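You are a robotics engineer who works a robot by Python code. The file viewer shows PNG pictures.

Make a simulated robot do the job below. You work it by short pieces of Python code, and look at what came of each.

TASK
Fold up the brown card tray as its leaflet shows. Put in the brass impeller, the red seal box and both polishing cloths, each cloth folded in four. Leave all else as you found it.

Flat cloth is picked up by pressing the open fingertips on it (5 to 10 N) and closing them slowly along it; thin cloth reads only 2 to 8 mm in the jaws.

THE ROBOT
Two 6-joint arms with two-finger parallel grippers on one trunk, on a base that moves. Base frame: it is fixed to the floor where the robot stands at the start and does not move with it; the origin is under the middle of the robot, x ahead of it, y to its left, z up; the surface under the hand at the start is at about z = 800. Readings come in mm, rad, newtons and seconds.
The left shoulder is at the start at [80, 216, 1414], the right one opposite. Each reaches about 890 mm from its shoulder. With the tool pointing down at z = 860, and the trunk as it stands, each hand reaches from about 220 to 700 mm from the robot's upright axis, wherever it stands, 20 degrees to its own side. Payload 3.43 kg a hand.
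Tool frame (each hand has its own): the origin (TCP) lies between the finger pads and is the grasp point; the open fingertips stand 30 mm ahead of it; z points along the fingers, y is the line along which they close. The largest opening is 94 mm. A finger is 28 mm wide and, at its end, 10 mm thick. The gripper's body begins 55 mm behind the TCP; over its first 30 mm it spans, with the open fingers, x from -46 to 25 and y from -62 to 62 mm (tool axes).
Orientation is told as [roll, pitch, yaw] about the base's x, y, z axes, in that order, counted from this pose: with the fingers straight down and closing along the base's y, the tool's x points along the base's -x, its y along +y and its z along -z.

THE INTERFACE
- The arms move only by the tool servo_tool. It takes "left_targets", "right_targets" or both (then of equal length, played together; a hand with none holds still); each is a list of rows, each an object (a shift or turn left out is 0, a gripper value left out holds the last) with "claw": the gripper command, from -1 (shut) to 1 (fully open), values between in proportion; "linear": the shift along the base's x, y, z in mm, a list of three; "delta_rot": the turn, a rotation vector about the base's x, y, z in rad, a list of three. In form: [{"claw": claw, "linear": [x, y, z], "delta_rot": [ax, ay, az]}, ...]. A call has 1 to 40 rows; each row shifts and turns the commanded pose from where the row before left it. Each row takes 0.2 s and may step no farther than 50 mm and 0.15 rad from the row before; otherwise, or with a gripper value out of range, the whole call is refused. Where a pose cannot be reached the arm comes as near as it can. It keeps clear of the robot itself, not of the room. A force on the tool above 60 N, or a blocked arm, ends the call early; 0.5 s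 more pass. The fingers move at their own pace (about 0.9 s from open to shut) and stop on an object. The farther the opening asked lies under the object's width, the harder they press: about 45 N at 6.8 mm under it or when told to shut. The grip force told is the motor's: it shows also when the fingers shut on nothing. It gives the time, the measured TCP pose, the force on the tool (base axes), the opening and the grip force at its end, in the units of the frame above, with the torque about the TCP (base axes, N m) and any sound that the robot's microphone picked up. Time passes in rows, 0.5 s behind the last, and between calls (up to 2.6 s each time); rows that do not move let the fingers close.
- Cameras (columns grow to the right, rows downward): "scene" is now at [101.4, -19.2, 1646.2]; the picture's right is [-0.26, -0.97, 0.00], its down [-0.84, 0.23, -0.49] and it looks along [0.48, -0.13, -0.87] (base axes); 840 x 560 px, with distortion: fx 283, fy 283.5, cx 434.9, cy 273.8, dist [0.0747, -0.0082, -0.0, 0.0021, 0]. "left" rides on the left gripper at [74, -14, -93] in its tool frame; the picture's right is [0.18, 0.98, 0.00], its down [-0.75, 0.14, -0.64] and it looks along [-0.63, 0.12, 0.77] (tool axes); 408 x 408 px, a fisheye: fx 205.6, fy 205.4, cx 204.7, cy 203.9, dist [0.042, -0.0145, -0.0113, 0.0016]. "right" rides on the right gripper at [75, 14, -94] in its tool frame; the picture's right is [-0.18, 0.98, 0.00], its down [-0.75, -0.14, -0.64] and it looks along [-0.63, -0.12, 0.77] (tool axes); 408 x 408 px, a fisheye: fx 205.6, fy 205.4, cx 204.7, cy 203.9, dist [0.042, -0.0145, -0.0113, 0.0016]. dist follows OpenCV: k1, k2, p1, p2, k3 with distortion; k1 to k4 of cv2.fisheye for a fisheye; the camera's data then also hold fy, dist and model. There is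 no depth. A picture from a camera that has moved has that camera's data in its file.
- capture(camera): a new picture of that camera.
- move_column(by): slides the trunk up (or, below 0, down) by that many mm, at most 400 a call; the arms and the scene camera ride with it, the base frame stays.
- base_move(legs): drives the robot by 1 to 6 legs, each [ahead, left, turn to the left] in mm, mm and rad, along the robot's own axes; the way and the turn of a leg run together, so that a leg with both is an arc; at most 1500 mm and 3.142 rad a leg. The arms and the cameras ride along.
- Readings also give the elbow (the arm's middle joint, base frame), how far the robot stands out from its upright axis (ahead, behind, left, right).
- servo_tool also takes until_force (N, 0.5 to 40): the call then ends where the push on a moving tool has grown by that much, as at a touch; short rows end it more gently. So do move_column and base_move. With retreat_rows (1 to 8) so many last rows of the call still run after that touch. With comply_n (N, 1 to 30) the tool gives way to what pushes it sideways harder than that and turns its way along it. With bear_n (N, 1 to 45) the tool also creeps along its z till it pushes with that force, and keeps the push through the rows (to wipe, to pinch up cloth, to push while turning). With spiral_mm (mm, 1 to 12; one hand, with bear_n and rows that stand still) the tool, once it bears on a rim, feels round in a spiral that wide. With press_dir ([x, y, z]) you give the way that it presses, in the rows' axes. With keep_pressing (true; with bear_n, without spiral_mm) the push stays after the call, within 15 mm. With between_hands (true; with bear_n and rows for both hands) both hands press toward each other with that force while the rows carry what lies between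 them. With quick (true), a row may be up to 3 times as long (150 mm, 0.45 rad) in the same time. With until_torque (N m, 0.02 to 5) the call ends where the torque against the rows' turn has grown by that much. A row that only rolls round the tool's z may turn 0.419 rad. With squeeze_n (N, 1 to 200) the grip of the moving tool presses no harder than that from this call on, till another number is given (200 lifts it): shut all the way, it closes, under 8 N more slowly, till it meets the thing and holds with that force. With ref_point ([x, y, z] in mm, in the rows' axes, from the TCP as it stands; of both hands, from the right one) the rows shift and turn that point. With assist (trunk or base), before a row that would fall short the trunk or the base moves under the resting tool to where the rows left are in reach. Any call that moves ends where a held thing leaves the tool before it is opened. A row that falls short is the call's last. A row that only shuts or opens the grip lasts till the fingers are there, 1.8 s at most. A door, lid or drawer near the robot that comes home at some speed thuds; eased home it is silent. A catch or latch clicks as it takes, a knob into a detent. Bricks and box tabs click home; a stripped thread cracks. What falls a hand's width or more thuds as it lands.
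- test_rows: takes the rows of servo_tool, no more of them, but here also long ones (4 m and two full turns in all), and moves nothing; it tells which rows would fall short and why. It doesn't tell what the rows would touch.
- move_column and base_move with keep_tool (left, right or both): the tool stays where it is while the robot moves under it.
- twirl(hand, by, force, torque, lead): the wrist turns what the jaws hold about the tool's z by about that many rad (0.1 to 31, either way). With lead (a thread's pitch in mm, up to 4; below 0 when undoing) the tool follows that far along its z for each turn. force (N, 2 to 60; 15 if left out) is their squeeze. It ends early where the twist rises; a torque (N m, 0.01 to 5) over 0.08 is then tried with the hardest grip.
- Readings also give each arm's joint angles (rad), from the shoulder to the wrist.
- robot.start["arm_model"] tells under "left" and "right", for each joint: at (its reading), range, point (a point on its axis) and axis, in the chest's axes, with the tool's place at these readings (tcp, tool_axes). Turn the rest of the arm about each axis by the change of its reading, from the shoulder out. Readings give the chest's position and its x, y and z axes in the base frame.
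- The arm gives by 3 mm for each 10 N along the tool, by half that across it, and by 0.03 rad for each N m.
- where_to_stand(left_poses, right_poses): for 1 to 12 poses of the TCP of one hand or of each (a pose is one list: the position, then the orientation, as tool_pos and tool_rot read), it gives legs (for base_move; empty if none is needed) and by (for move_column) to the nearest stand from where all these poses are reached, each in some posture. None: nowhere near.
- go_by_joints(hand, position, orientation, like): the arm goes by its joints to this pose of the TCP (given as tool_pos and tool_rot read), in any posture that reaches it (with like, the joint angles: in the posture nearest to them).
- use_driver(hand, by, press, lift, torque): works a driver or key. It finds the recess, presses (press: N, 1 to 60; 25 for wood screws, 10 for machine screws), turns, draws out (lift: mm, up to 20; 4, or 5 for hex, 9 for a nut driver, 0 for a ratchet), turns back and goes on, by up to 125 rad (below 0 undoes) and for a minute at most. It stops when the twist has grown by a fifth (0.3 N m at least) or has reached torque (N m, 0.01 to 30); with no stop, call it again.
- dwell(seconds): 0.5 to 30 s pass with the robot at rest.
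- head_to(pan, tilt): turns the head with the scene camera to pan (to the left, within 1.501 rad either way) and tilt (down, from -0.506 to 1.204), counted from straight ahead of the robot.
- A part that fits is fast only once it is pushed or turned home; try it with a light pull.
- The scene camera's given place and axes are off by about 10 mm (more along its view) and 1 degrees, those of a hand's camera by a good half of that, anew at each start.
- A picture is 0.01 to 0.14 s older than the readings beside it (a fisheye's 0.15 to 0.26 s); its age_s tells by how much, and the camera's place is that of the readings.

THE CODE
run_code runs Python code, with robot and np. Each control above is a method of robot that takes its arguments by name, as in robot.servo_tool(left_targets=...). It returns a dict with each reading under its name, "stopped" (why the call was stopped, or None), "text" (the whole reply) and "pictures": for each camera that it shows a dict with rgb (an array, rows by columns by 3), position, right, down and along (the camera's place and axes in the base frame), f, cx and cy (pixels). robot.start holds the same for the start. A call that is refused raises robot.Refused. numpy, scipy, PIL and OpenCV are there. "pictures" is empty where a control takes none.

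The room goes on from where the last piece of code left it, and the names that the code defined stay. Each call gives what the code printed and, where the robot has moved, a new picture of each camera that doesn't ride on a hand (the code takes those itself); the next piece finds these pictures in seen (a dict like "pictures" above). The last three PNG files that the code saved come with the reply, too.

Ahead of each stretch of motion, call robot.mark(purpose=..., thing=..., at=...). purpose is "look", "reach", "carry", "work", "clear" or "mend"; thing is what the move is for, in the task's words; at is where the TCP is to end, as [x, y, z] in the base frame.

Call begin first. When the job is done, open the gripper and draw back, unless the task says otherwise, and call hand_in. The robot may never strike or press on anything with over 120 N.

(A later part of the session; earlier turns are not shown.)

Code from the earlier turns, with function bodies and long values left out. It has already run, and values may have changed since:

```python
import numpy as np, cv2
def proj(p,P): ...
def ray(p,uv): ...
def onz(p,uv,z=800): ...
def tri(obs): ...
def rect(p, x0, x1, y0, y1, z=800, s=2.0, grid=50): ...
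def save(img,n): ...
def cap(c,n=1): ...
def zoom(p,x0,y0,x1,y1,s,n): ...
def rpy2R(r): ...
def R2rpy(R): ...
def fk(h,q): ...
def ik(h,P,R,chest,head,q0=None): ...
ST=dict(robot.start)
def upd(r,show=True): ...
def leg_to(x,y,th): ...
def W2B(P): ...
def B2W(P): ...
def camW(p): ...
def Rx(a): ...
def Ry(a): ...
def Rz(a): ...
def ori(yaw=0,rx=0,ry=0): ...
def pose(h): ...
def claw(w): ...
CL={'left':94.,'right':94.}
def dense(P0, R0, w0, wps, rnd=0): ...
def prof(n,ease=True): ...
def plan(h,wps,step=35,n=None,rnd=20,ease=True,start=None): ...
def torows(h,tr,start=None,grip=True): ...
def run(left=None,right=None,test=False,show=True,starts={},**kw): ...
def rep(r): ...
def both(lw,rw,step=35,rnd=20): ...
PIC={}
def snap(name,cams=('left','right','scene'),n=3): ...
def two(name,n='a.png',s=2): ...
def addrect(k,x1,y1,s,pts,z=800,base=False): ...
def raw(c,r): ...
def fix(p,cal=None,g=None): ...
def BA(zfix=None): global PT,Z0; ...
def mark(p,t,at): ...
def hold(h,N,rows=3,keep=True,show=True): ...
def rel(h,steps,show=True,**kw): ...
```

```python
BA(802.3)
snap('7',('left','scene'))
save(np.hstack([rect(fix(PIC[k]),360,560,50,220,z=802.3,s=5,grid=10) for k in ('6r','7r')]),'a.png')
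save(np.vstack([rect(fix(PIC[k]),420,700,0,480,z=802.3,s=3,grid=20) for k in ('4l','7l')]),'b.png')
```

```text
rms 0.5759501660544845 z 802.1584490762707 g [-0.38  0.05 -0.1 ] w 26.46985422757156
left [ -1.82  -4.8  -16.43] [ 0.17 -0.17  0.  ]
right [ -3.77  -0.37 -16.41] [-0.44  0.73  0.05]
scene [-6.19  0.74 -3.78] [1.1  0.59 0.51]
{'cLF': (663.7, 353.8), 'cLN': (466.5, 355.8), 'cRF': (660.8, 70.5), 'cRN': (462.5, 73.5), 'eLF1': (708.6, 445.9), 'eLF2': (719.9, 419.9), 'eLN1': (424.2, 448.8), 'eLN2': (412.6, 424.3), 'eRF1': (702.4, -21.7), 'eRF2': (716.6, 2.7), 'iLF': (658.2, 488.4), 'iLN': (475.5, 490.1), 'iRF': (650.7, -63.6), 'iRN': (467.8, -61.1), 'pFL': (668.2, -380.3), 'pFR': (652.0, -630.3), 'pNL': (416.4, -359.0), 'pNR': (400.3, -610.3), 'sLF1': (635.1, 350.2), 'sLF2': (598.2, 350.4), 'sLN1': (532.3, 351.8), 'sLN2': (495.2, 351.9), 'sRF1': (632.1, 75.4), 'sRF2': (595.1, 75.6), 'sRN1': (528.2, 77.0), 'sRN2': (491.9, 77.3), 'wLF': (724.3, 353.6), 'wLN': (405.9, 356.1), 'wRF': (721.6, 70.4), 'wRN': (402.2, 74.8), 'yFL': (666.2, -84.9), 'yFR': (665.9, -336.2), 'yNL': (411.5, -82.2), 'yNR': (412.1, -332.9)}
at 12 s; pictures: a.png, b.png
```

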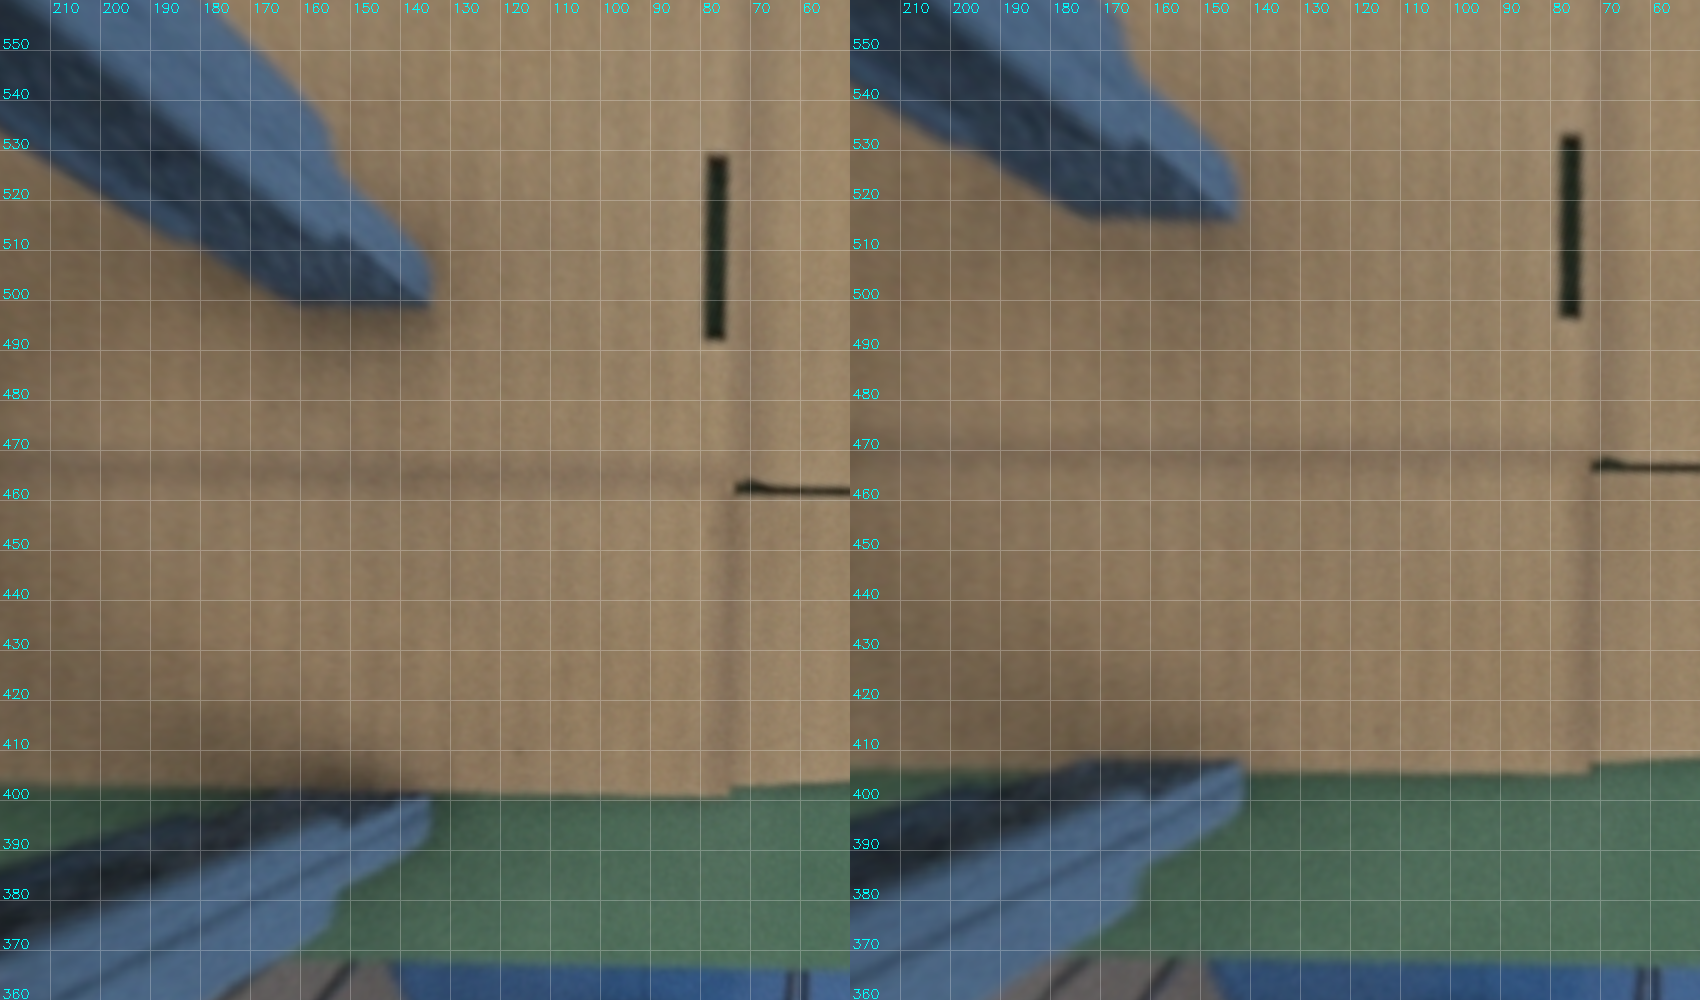

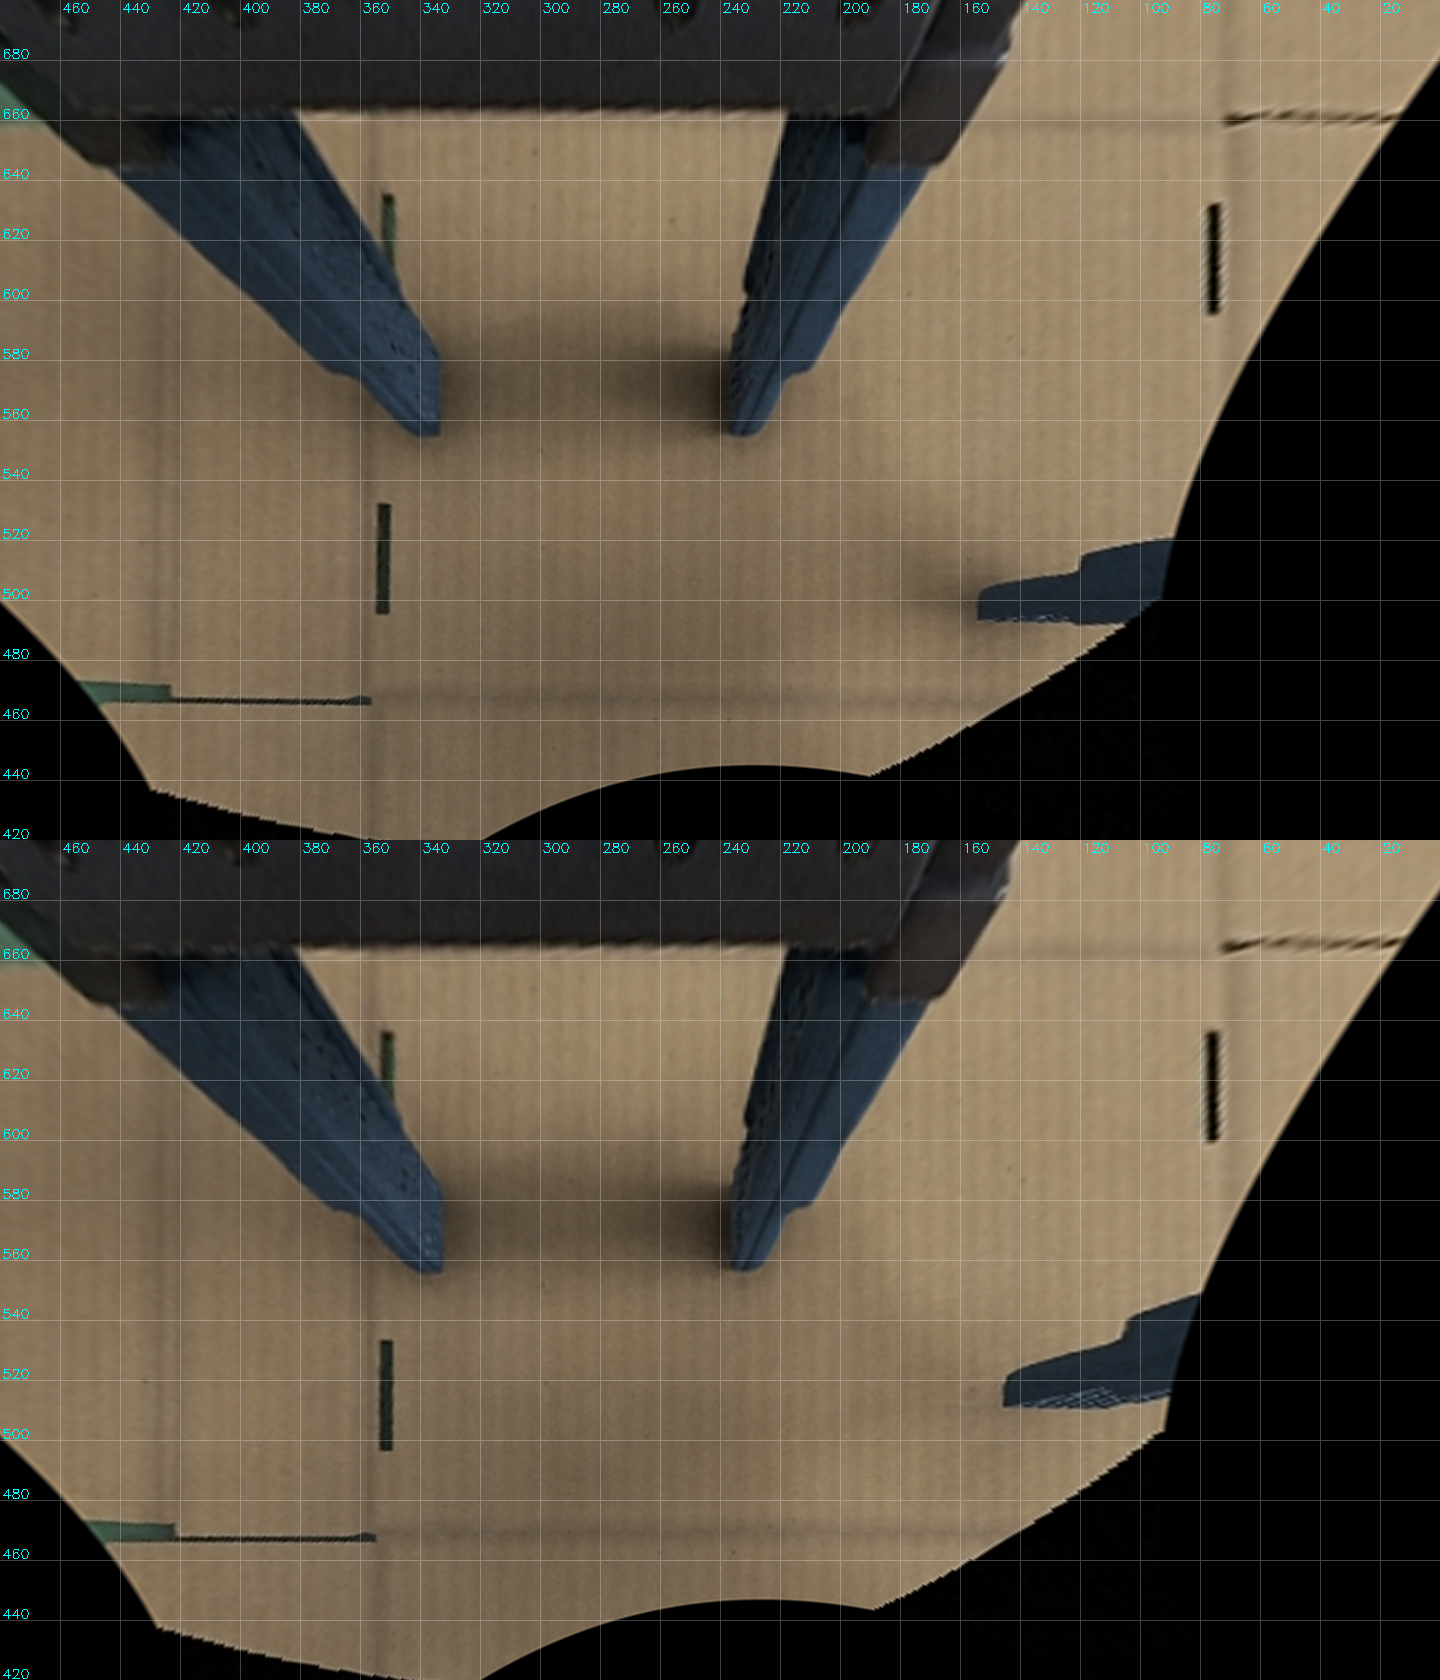

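```python
mark('mend','brown card tray',[455,148,836])
rel('right',[(-6,0,-4,0,0,0.5),(-3,0,-8,0,-0.4,0),(0,0,-4),(2.5,0,0),(2.5,0,0),(1.5,0,0),(0.3,0,2),(0.3,0,2),(0.3,0,2),(0,0,0),(0,0,0)])
snap('8',('right',),n=1)
save(np.hstack([rect(fix(PIC[k]),360,560,50,220,z=802.3,s=5,grid=10) for k in ('7r','8r')]),'a.png')
zoom(PIC['8r'],230,120,340,240,8,'b.png')
```

```text
t 14.6 stopped: None | left_mean force: [0.61, 0.99, 23.35] / left_still pressing with: 25 / right_mean force: [-6.9, 0.82, -1.61] / right joints allow a turn about the tool's z of: [4.014, -1.92]
   left [569.2 283.4 833.2] yaw,ry,rx [ 0.5 -0.5 -0.1] F [ 0.1  1.2 23.4] T [ 0.22 -0.03  0.41] w 93.8 0.0
   right [452.5 147.1 835.3] yaw,ry,rx [90.  -2.4  0.3] F [-6.7 -1.7 -1.7] T [0.46 0.51 0.06] w 94.0 0.5
at 15 s; pictures: scene, a.png, b.png
```

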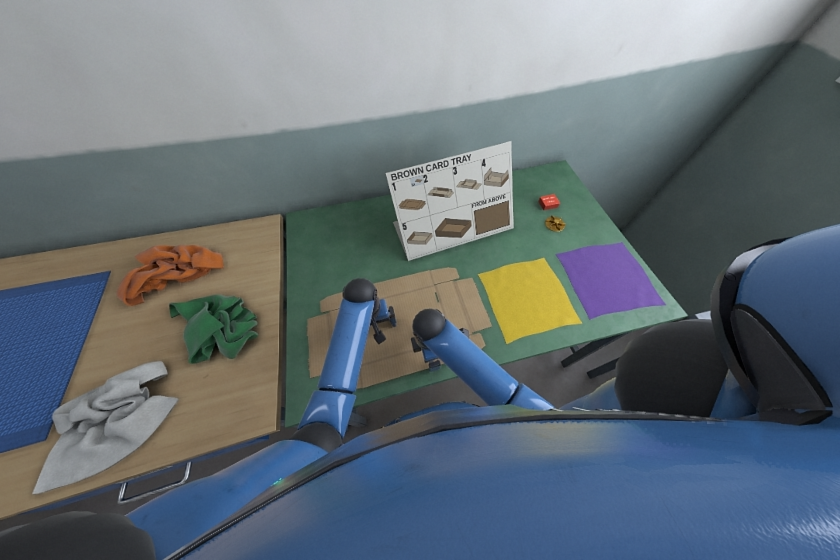

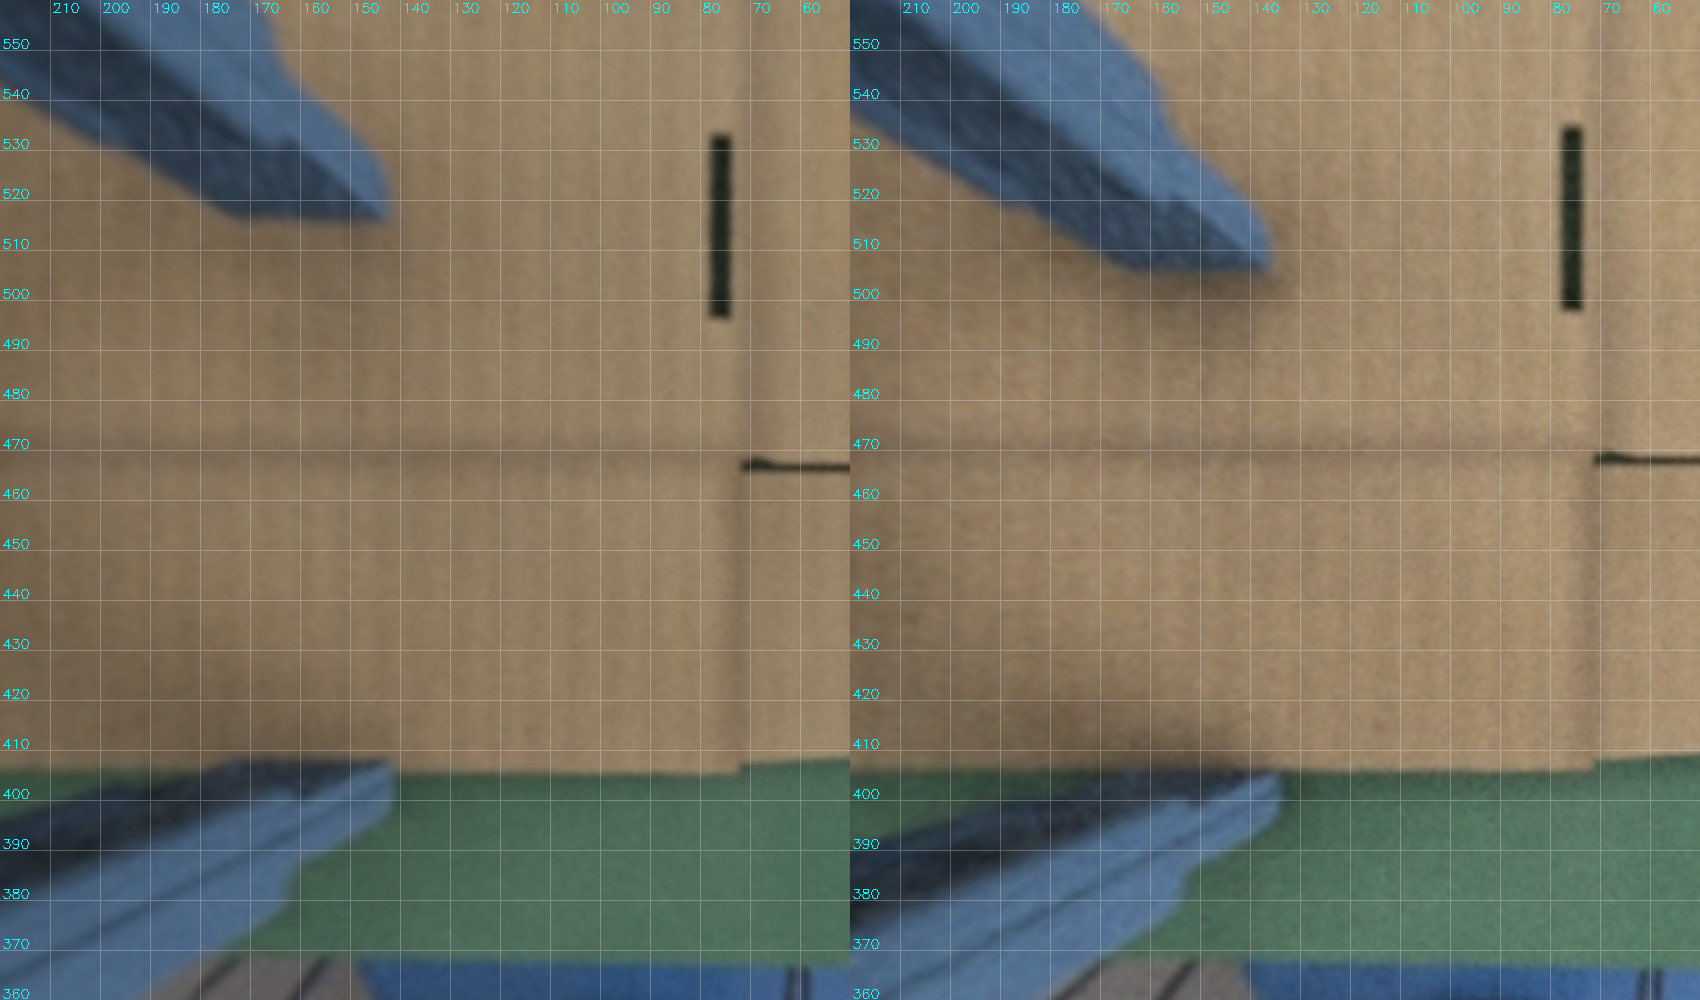

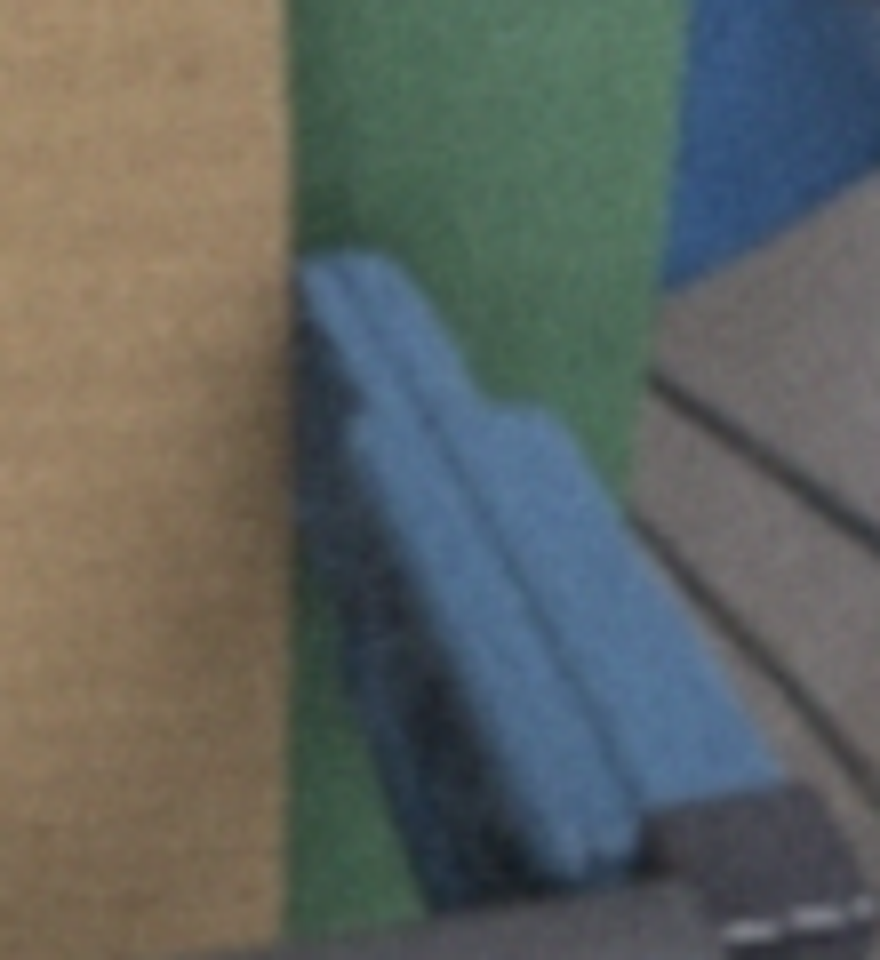

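```python
mark('work','brown card tray',[460,148,846])
hold('left',42,rows=2)
rel('right',[(1.5,0,0),(1,0,2),(0.8,0,2),(0,0,0),(0,0,0)])
```

```text
t 15.2 stopped: None | left_mean force: [-0.91, 4.07, 34.4] / left_still pressing with: 42 / right_mean force: [-5.18, -0.62, -1.85] / left joints allow a turn about the tool's z of: [3.316, -2.618]
   left [569.2 283.4 833.1] yaw,ry,rx [ 0.5 -0.6  0. ] F [-3.4  4.4 41.6] T [0.27 0.14 0.39] w 93.8 0.1
   right [452.3 147.2 836.1] yaw,ry,rx [90.1 -2.8  0.3] F [-3.9 -2.6 -1.4] T [0.48 0.13 0.01] w 94.0 0.4
t 16.3 stopped: None | left_mean force: [-0.79, 5.77, 42.62] / left_still pressing with: 42 / right_mean force: [-8.27, 2.13, -3.83] / right joints allow a turn about the tool's z of: [4.014, -1.92]
   left [569.2 283.3 833.1] yaw,ry,rx [ 0.5 -0.6  0. ] F [-2.8  5.1 42.5] T [0.25 0.13 0.41] w 93.8 0.0
   right [452.9 147.2 838.9] yaw,ry,rx [90.1 -2.4  0.3] F [-8.6 -1.  -3.9] T [ 0.27  0.51 -0.07] w 94.0 0.4
at 16 s; pictures: scene
```

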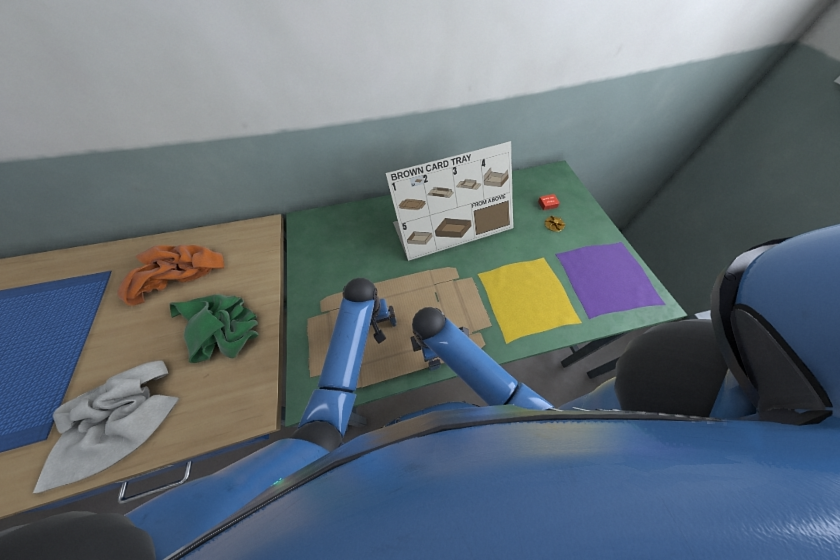

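```python
rel('right',[(2.5,0,0.3),(1.5,0,2),(1.3,0,2.5),(1.2,0,2.5),(0,0,0),(0,0,0)])
snap('9',('right',),n=1)
zoom(PIC['9r'],100,20,360,260,4,'a.png')
```

```text
t 17.7 stopped: None | left_mean force: [0.07, 3.26, 42.36] / left_still pressing with: 42 / right_mean force: [-3.2, 0.77, -1.01] / right joints allow a turn about the tool's z of: [4.014, -1.92]
   left [570.4 282.7 833.1] yaw,ry,rx [ 0.7 -0.5 -0.1] F [-2.3  2.4 42.4] T [0.29 0.16 0.57] w 93.7 0.0
   right [465.5 148.1 848.2] yaw,ry,rx [89.8 -2.9  0.4] F [ 1.1 -0.2  0.1] T [0.41 0.46 0.06] w 94.0 0.1
at 18 s; pictures: scene, a.png
```

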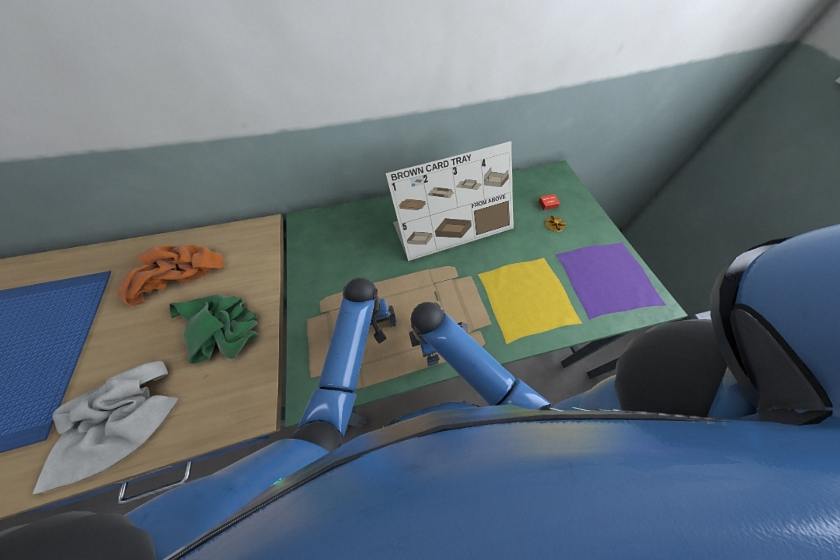

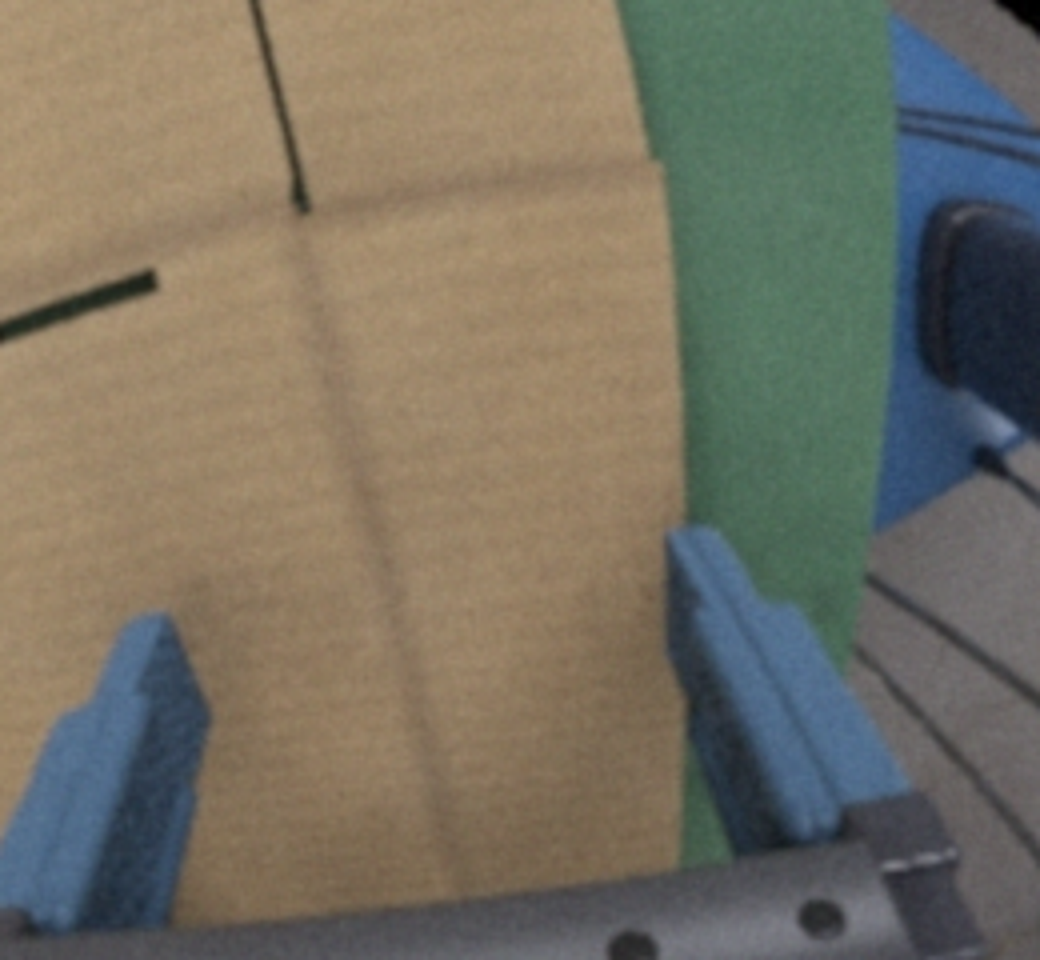

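```python
snap('9',('right','left'),n=3)
save(rect(fix(PIC['9r']),360,560,30,240,z=802.3,s=5,grid=10),'a.png')
save(rect(fix(PIC['9l']),420,700,0,480,z=802.3,s=3,grid=20),'b.png')
```

```text
at 18 s; pictures: a.png, b.png
```

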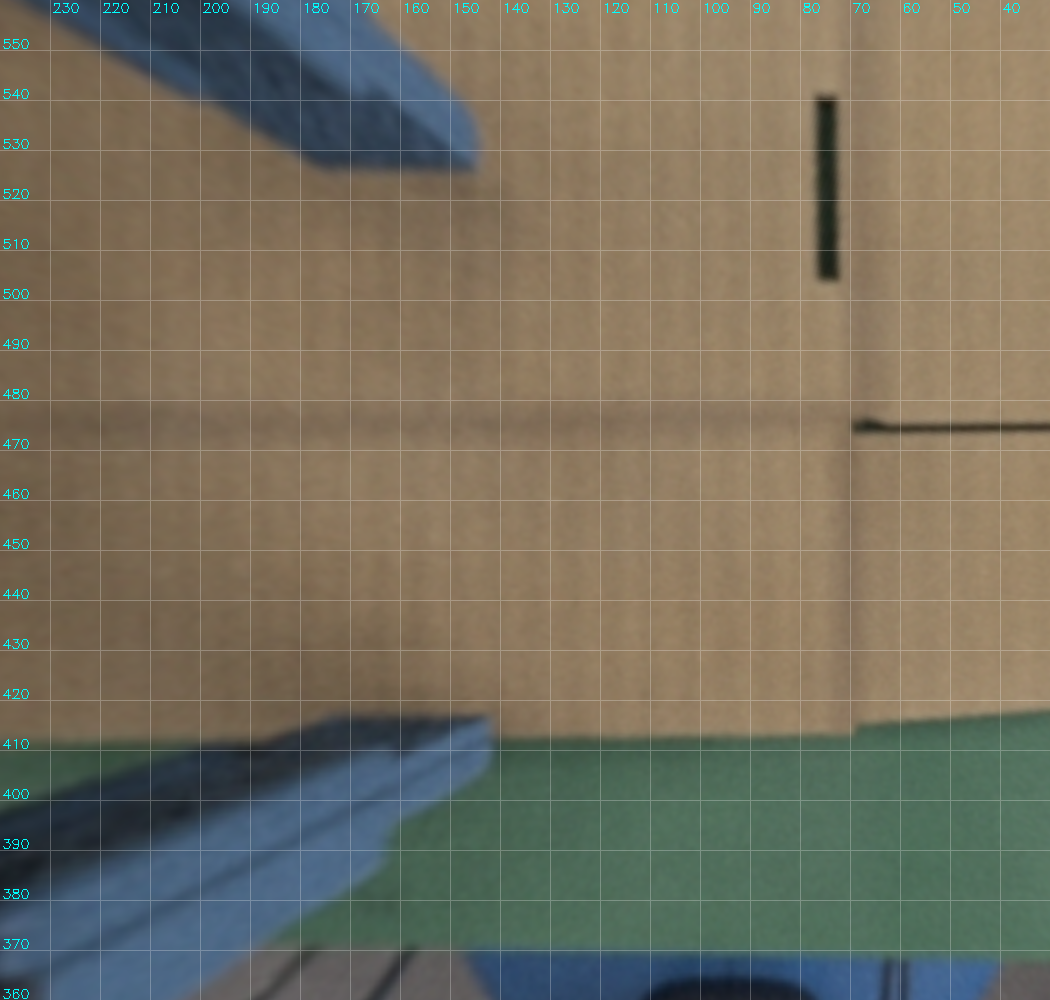

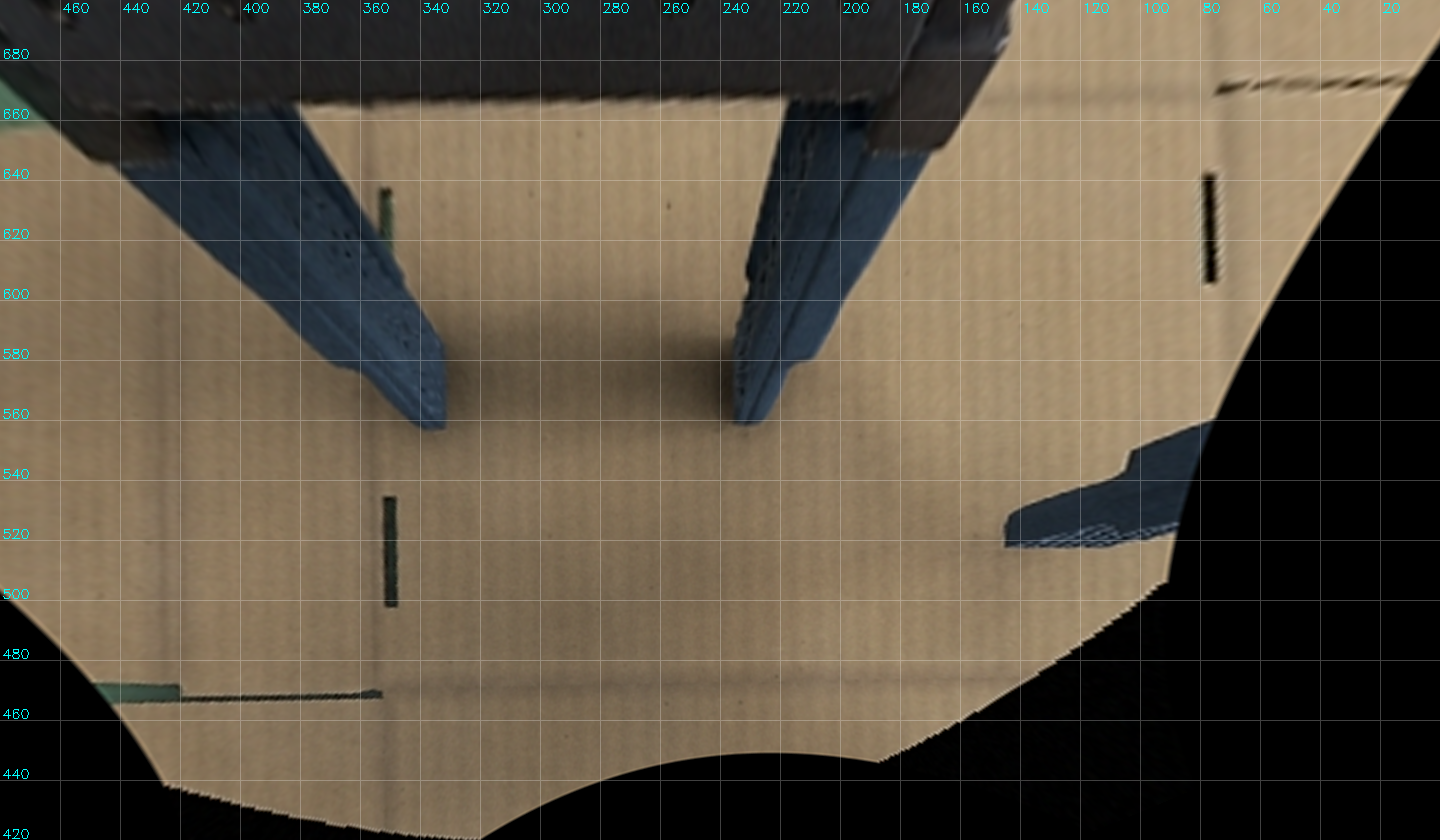

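```python
def tipway(h,pts,R,off):
    # pts: positions of a finger point; off: that point in tool axes
    return [(np.array(p,float)-R@np.array(off,float),R,CL[h]) for p in pts]
Rn=ori(91,ry=-2.5); uc=475.; Lw=63.; v0=150.
pts=[(412,v0,815),(408.5,v0,807),(408.5,v0,799.5),(412,v0,799.5),(416,v0,799.8)]
for a in (5,12,20,30,40,50,60):
    pts.append((uc-Lw*np.cos(np.radians(a))+5.5,v0,799+Lw*np.sin(np.radians(a))-(0,0,0,0,1,2,3)[(5,12,20,30,40,50,60).index(a)]))
pts+=[(459,v0,852),(469,v0,851),(478,v0,850),(485,v0,849),(485,v0,849),(485,v0,849)]
tr=tipway('right',pts,Rn,(0,47,30))
print(np.array([t[0] for t in tr]))
print(run(right=tr,test=True))
mark('work','brown card tray',tr[-1][0])
run(right=tr)
snap('10',n=1)
two('10')
```

```text
[[457.64 150.82 847.02]
 [454.14 150.82 839.02]
 [454.14 150.82 831.52]
 [457.64 150.82 831.52]
 [461.64 150.82 831.82]
 [463.38 150.82 836.51]
 [464.52 150.82 844.12]
 [466.94 150.82 852.57]
 [471.58 150.82 862.52]
 [477.88 150.82 870.52]
 [485.64 150.82 877.28]
 [494.64 150.82 882.58]
 [504.64 150.82 884.02]
 [514.64 150.82 883.02]
 [523.64 150.82 882.02]
 [530.64 150.82 881.02]
 [530.64 150.82 881.02]
 [530.64 150.82 881.02]]
every row is in reach
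t 22.0 stopped: None | left_mean force: [0.72, 2.18, 41.55] / left_still pressing with: 42 / right_mean force: [-0.44, -0.14, -0.32] / right joints allow a turn about the tool's z of: [2.793, -1.745]
   left [570.7 282.5 833.1] yaw,ry,rx [ 0.9 -0.6 -0.1] F [-0.3  2.2 41.5] T [0.31 0.06 0.64] w 93.6 0.0
   right [530.1 150.3 880.9] yaw,ry,rx [90.9 -2.6  0.2] F [-0.3 -0.4  0.1] T [ 0.25  0.11 -0.08] w 94.0 0.0
at 22 s; pictures: scene, a.png
```

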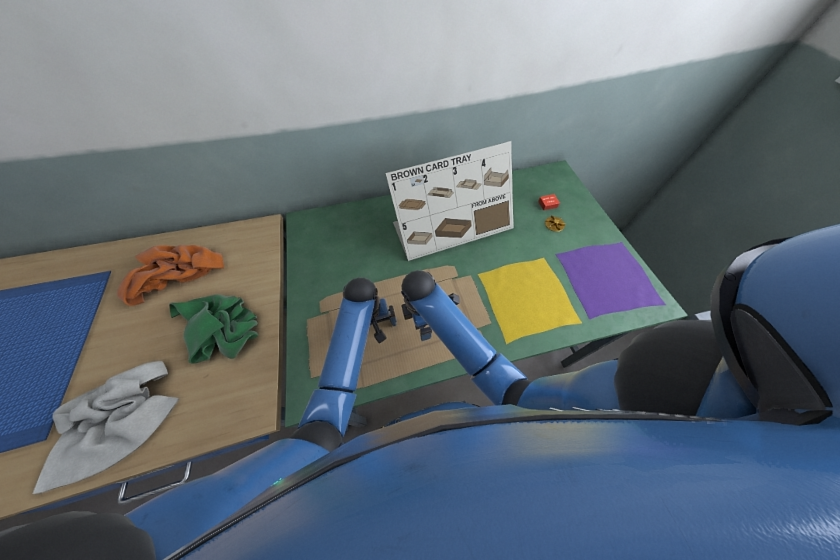

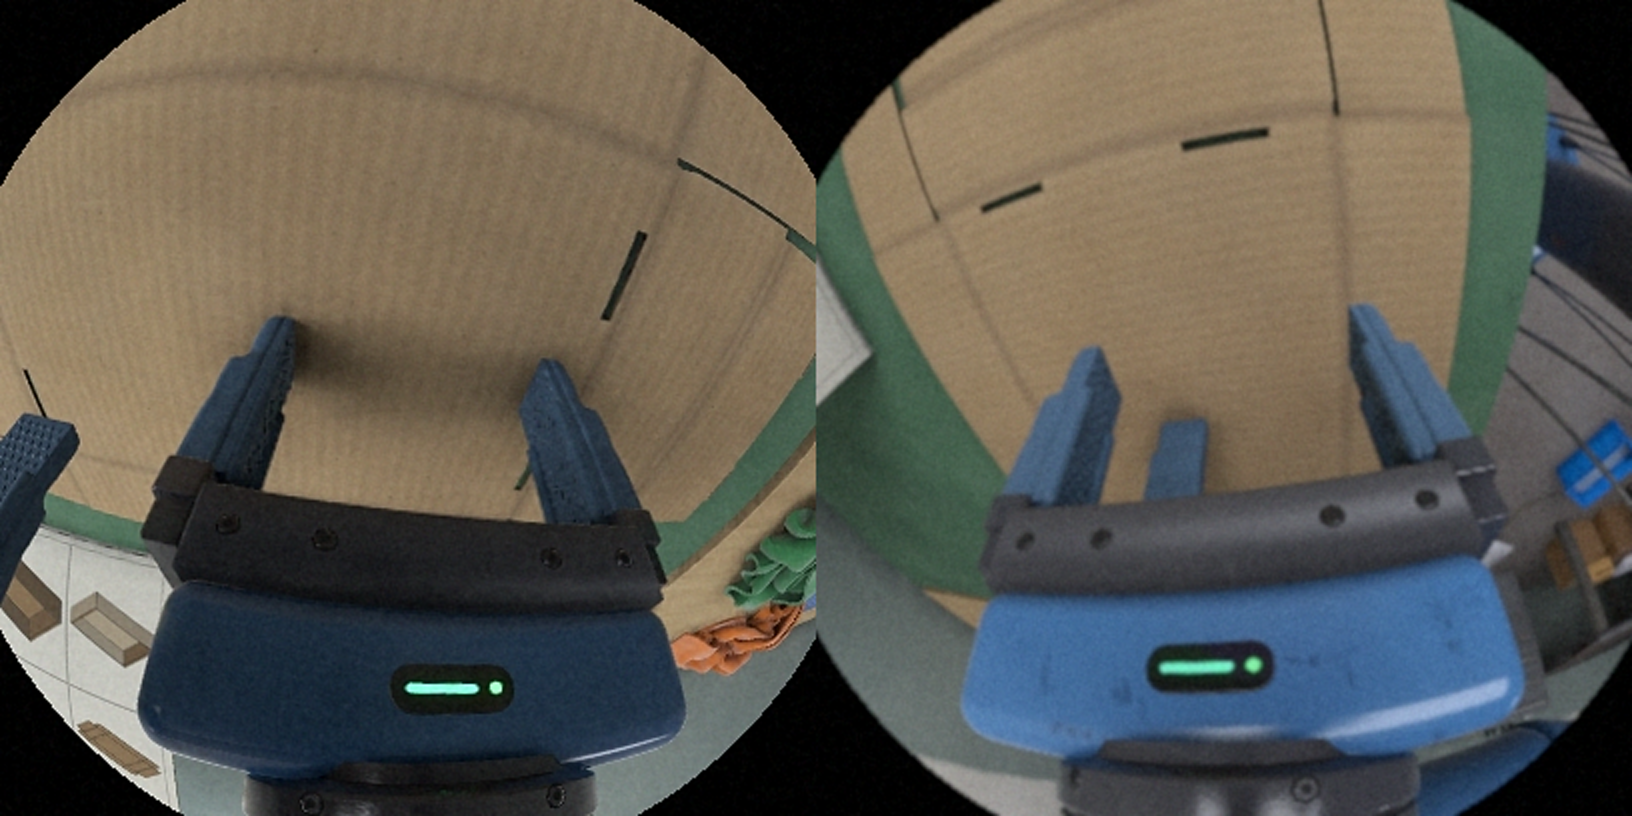

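```python
snap('10',n=4)
save(rect(fix(PIC['10r']),360,760,-80,260,z=802.3,s=4,grid=10),'a.png')
zoom(PIC['10l'],0,190,70,310,9,'b.png')
```

```text
at 22 s; pictures: a.png, b.png
```

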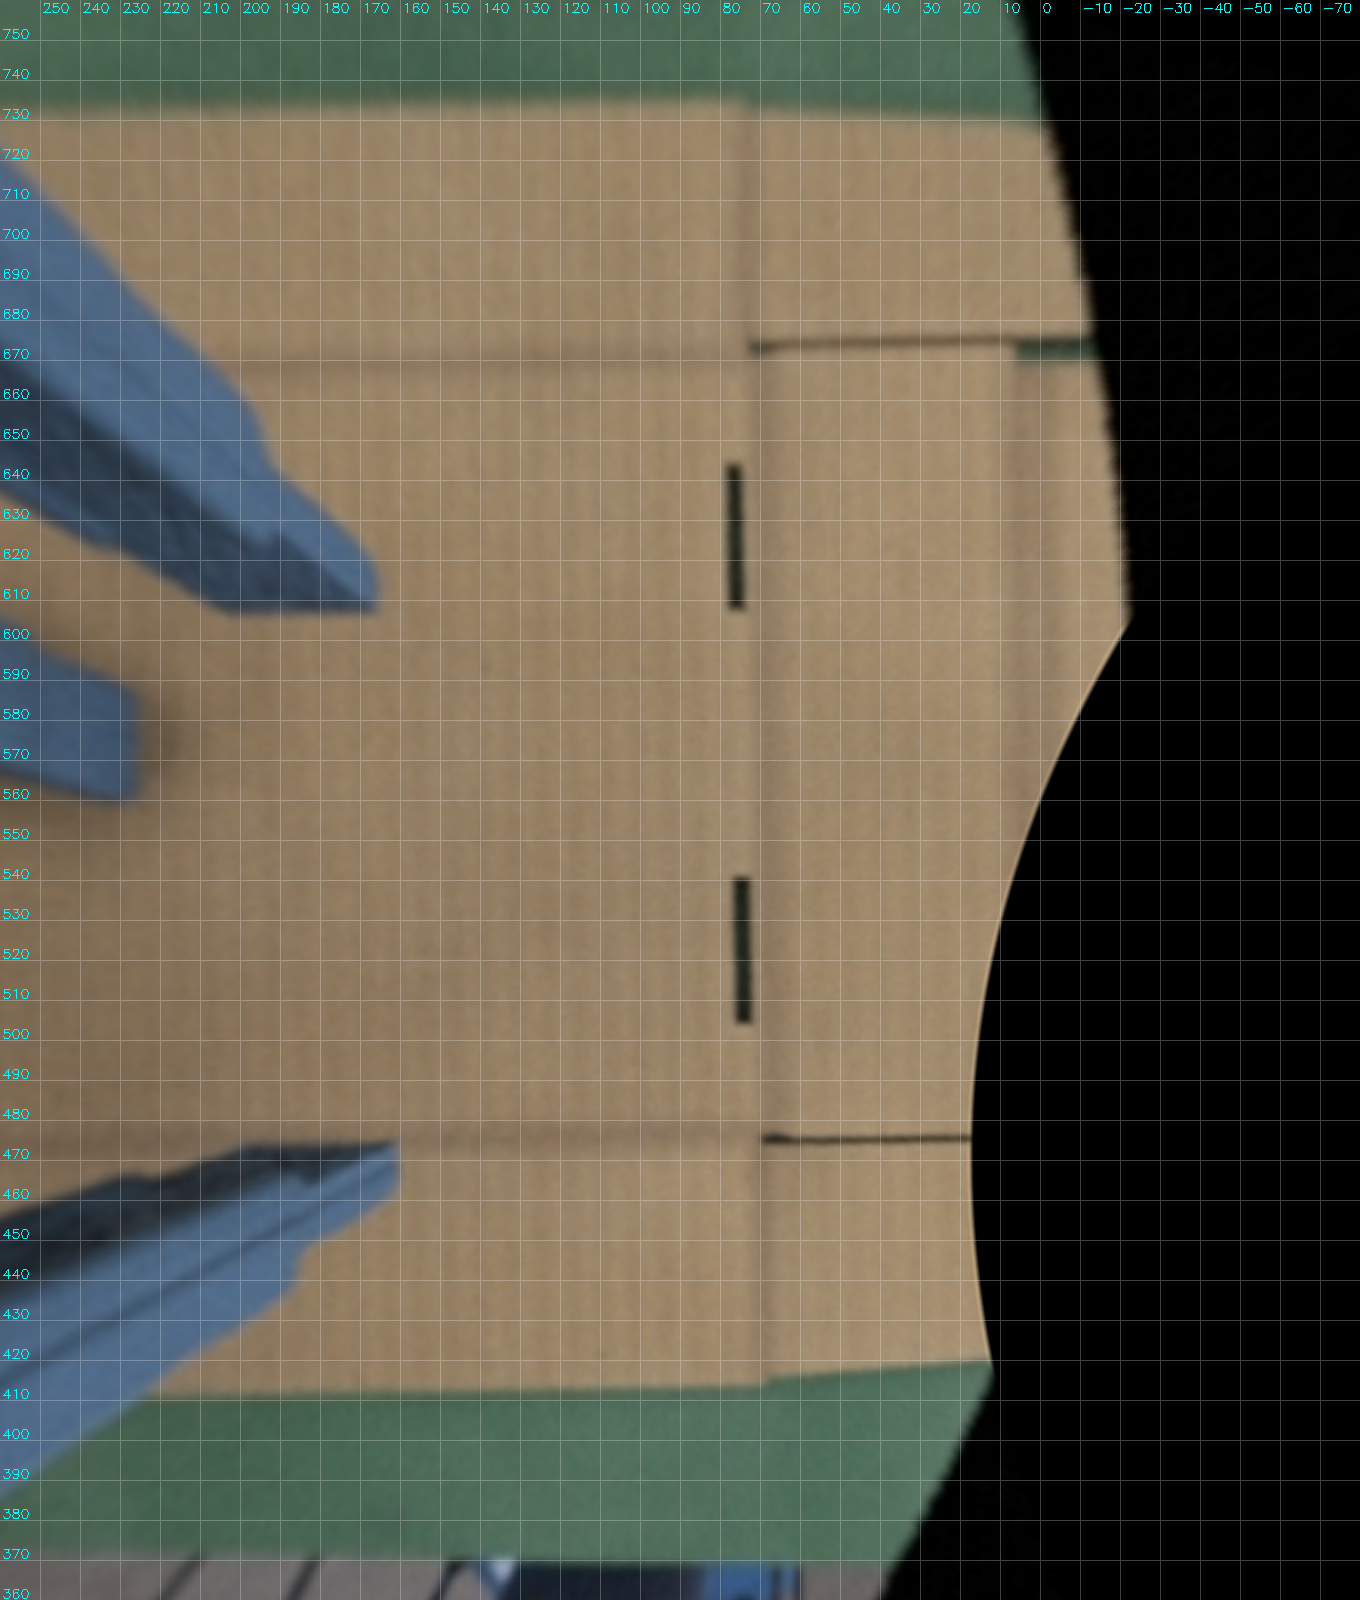

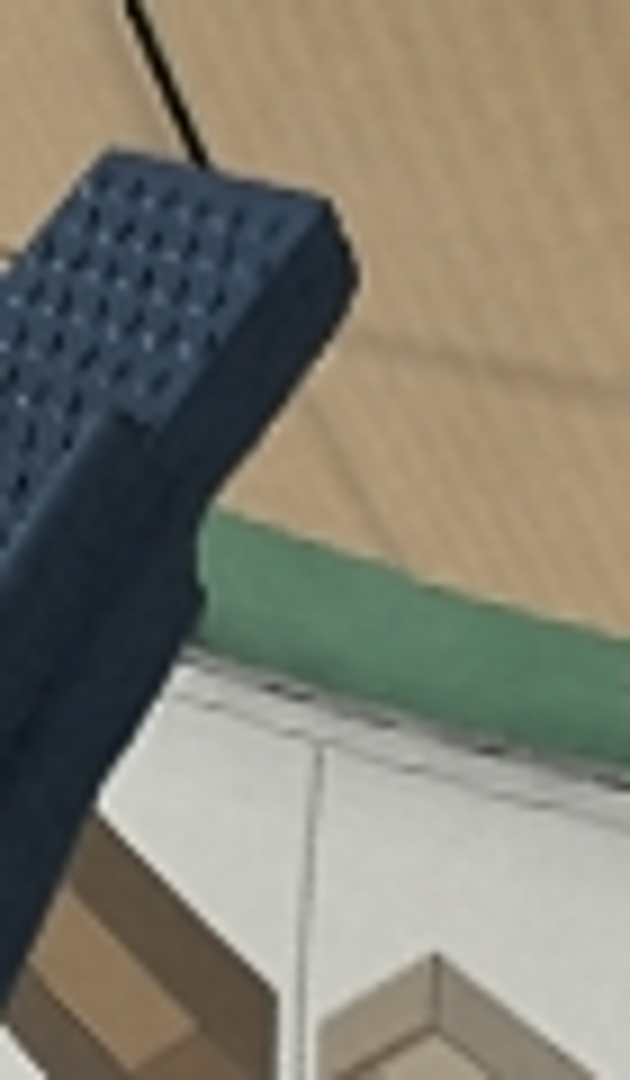

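```python
def at(p,R,off): return np.array(p,float)-R@np.array(off,float)
def scoop_near(tilt,v,uc=415.):
    w=[]
    R=ori(91,ry=-tilt)
    w.append((at((uc-63-22,v,835),R,(0,47,18)),R))
    w.append((at((uc-63-8,v,796),R,(0,47,18)),R))
    for a,t in ((0,tilt),(20,tilt),(40,tilt*.8),(60,tilt*.4),(90,0)):
        R=ori(91,ry=-t); w.append((at((uc-63*np.cos(np.radians(a)),v,801+63*np.sin(np.radians(a))),R,(0,47,18)),R))
    return w
for tilt,v in ((35,145),(30,145),(25,145),(35,110)):
    print(tilt,v,run(right=plan('right',scoop_near(tilt,v),step=25,rnd=3),test=True))
print(ST['chest position'],ST['right_joint angles'])
ch=B2W(ST['chest position'])
for P,R in scoop_near(35,145):
    q,e=ik('right',P,R,ch,0,ST['right_joint angles']); print(P.round(0),q,round(e,1),(fk('right',q)[2][[3,5]]).round(0).tolist())
```

```text
35 145 right hand would fall short: row 7, 8 (row 7: the arm would meet the robot's body; short by 16.0 mm and 0.052 rad; another posture of the arm reaches the last pose; with assist the robot looks for a place from which the rows are in reach)
30 145 right hand would fall short: row 7, 8 (row 7: the arm would meet the robot's body; short by 6.0 mm and 0.017 rad; another posture of the arm reaches the last pose; with assist the robot looks for a place from which the rows are in reach)
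25 145 every row is in reach
35 110 right hand would fall short: row 8 (row 8: the arm would meet the robot's body; short by 16.0 mm and 0.035 rad; another posture of the arm reaches the last pose; with assist the robot looks for a place from which the rows are in reach)
[187.2, 153.4, 1414.2] [-0.452, 0.002, 0.0, 1.787, -0.016, -1.751, -1.138]
[358. 146. 877.] [-1.31 -0.56  0.    2.11 -0.6  -1.41 -0.23] 0.0 [[38.0, -370.0, -327.0], [121.0, -64.0, -370.0]]
[372. 146. 838.] [-1.22 -0.52  0.    1.97 -0.6  -1.27 -0.23] 0.0 [[29.0, -356.0, -332.0], [135.0, -64.0, -409.0]]
[380. 146. 843.] [-1.18 -0.52  0.    1.98 -0.59 -1.26 -0.28] 0.0 [[23.0, -352.0, -333.0], [143.0, -64.0, -404.0]]
[384. 146. 864.] [-1.16 -0.53  0.    2.06 -0.58 -1.3  -0.34] 0.0 [[19.0, -353.0, -332.0], [147.0, -64.0, -382.0]]
[400. 146. 879.] [-0.97 -0.48  0.    2.12 -0.41 -1.36 -0.59] 0.0 [[3.0, -328.0, -338.0], [184.0, -64.0, -354.0]]
[425. 146. 884.] [-0.71 -0.34  0.    2.1  -0.16 -1.57 -0.89] 0.0 [[14.0, -273.0, -353.0], [255.0, -64.0, -331.0]]
[462. 146. 882.] [-0.52 -0.14  0.    1.94  0.   -1.8  -1.07] 0.0 [[67.0, -223.0, -364.0], [342.0, -64.0, -327.0]]
at 22 s; pictures: scene
```

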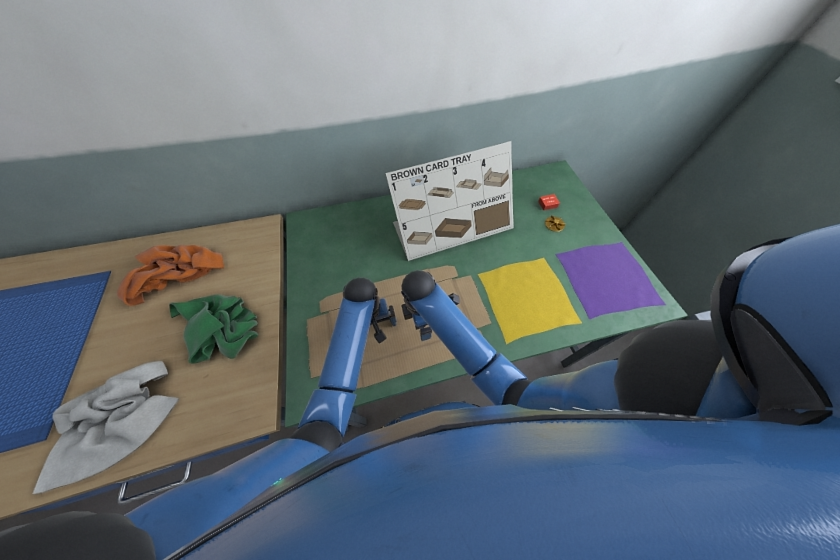

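```python
mark('carry','brown card tray',[518,283,833])
rel('left',[(0,0,0),(-6,0,0),(-13,0,0),(-14,0,0),(-13,0,0),(-6,0,0)],bear_n=14,keep_pressing=True)
snap('11',n=3)
save(rect(fix(PIC['11r']),330,730,-80,260,z=802.3,s=4,grid=10),'a.png')
```

```text
t 23.7 stopped: None | left_still pressing with: 14 / left joints allow a turn about the tool's z of: [3.316, -2.443]
   left [518.8 282.6 833.2] yaw,ry,rx [-0.1 -0.5 -0.1] F [ 5.7  1.3 15.6] T [0.08 0.08 0.35] w 94.0 0.0
   right [532.4 150.5 880.1] yaw,ry,rx [90.9 -2.4  0.2] F [1.  1.  0.3] T [0.22 0.24 0.03] w 94.0 0.0
at 24 s; pictures: scene, a.png
```

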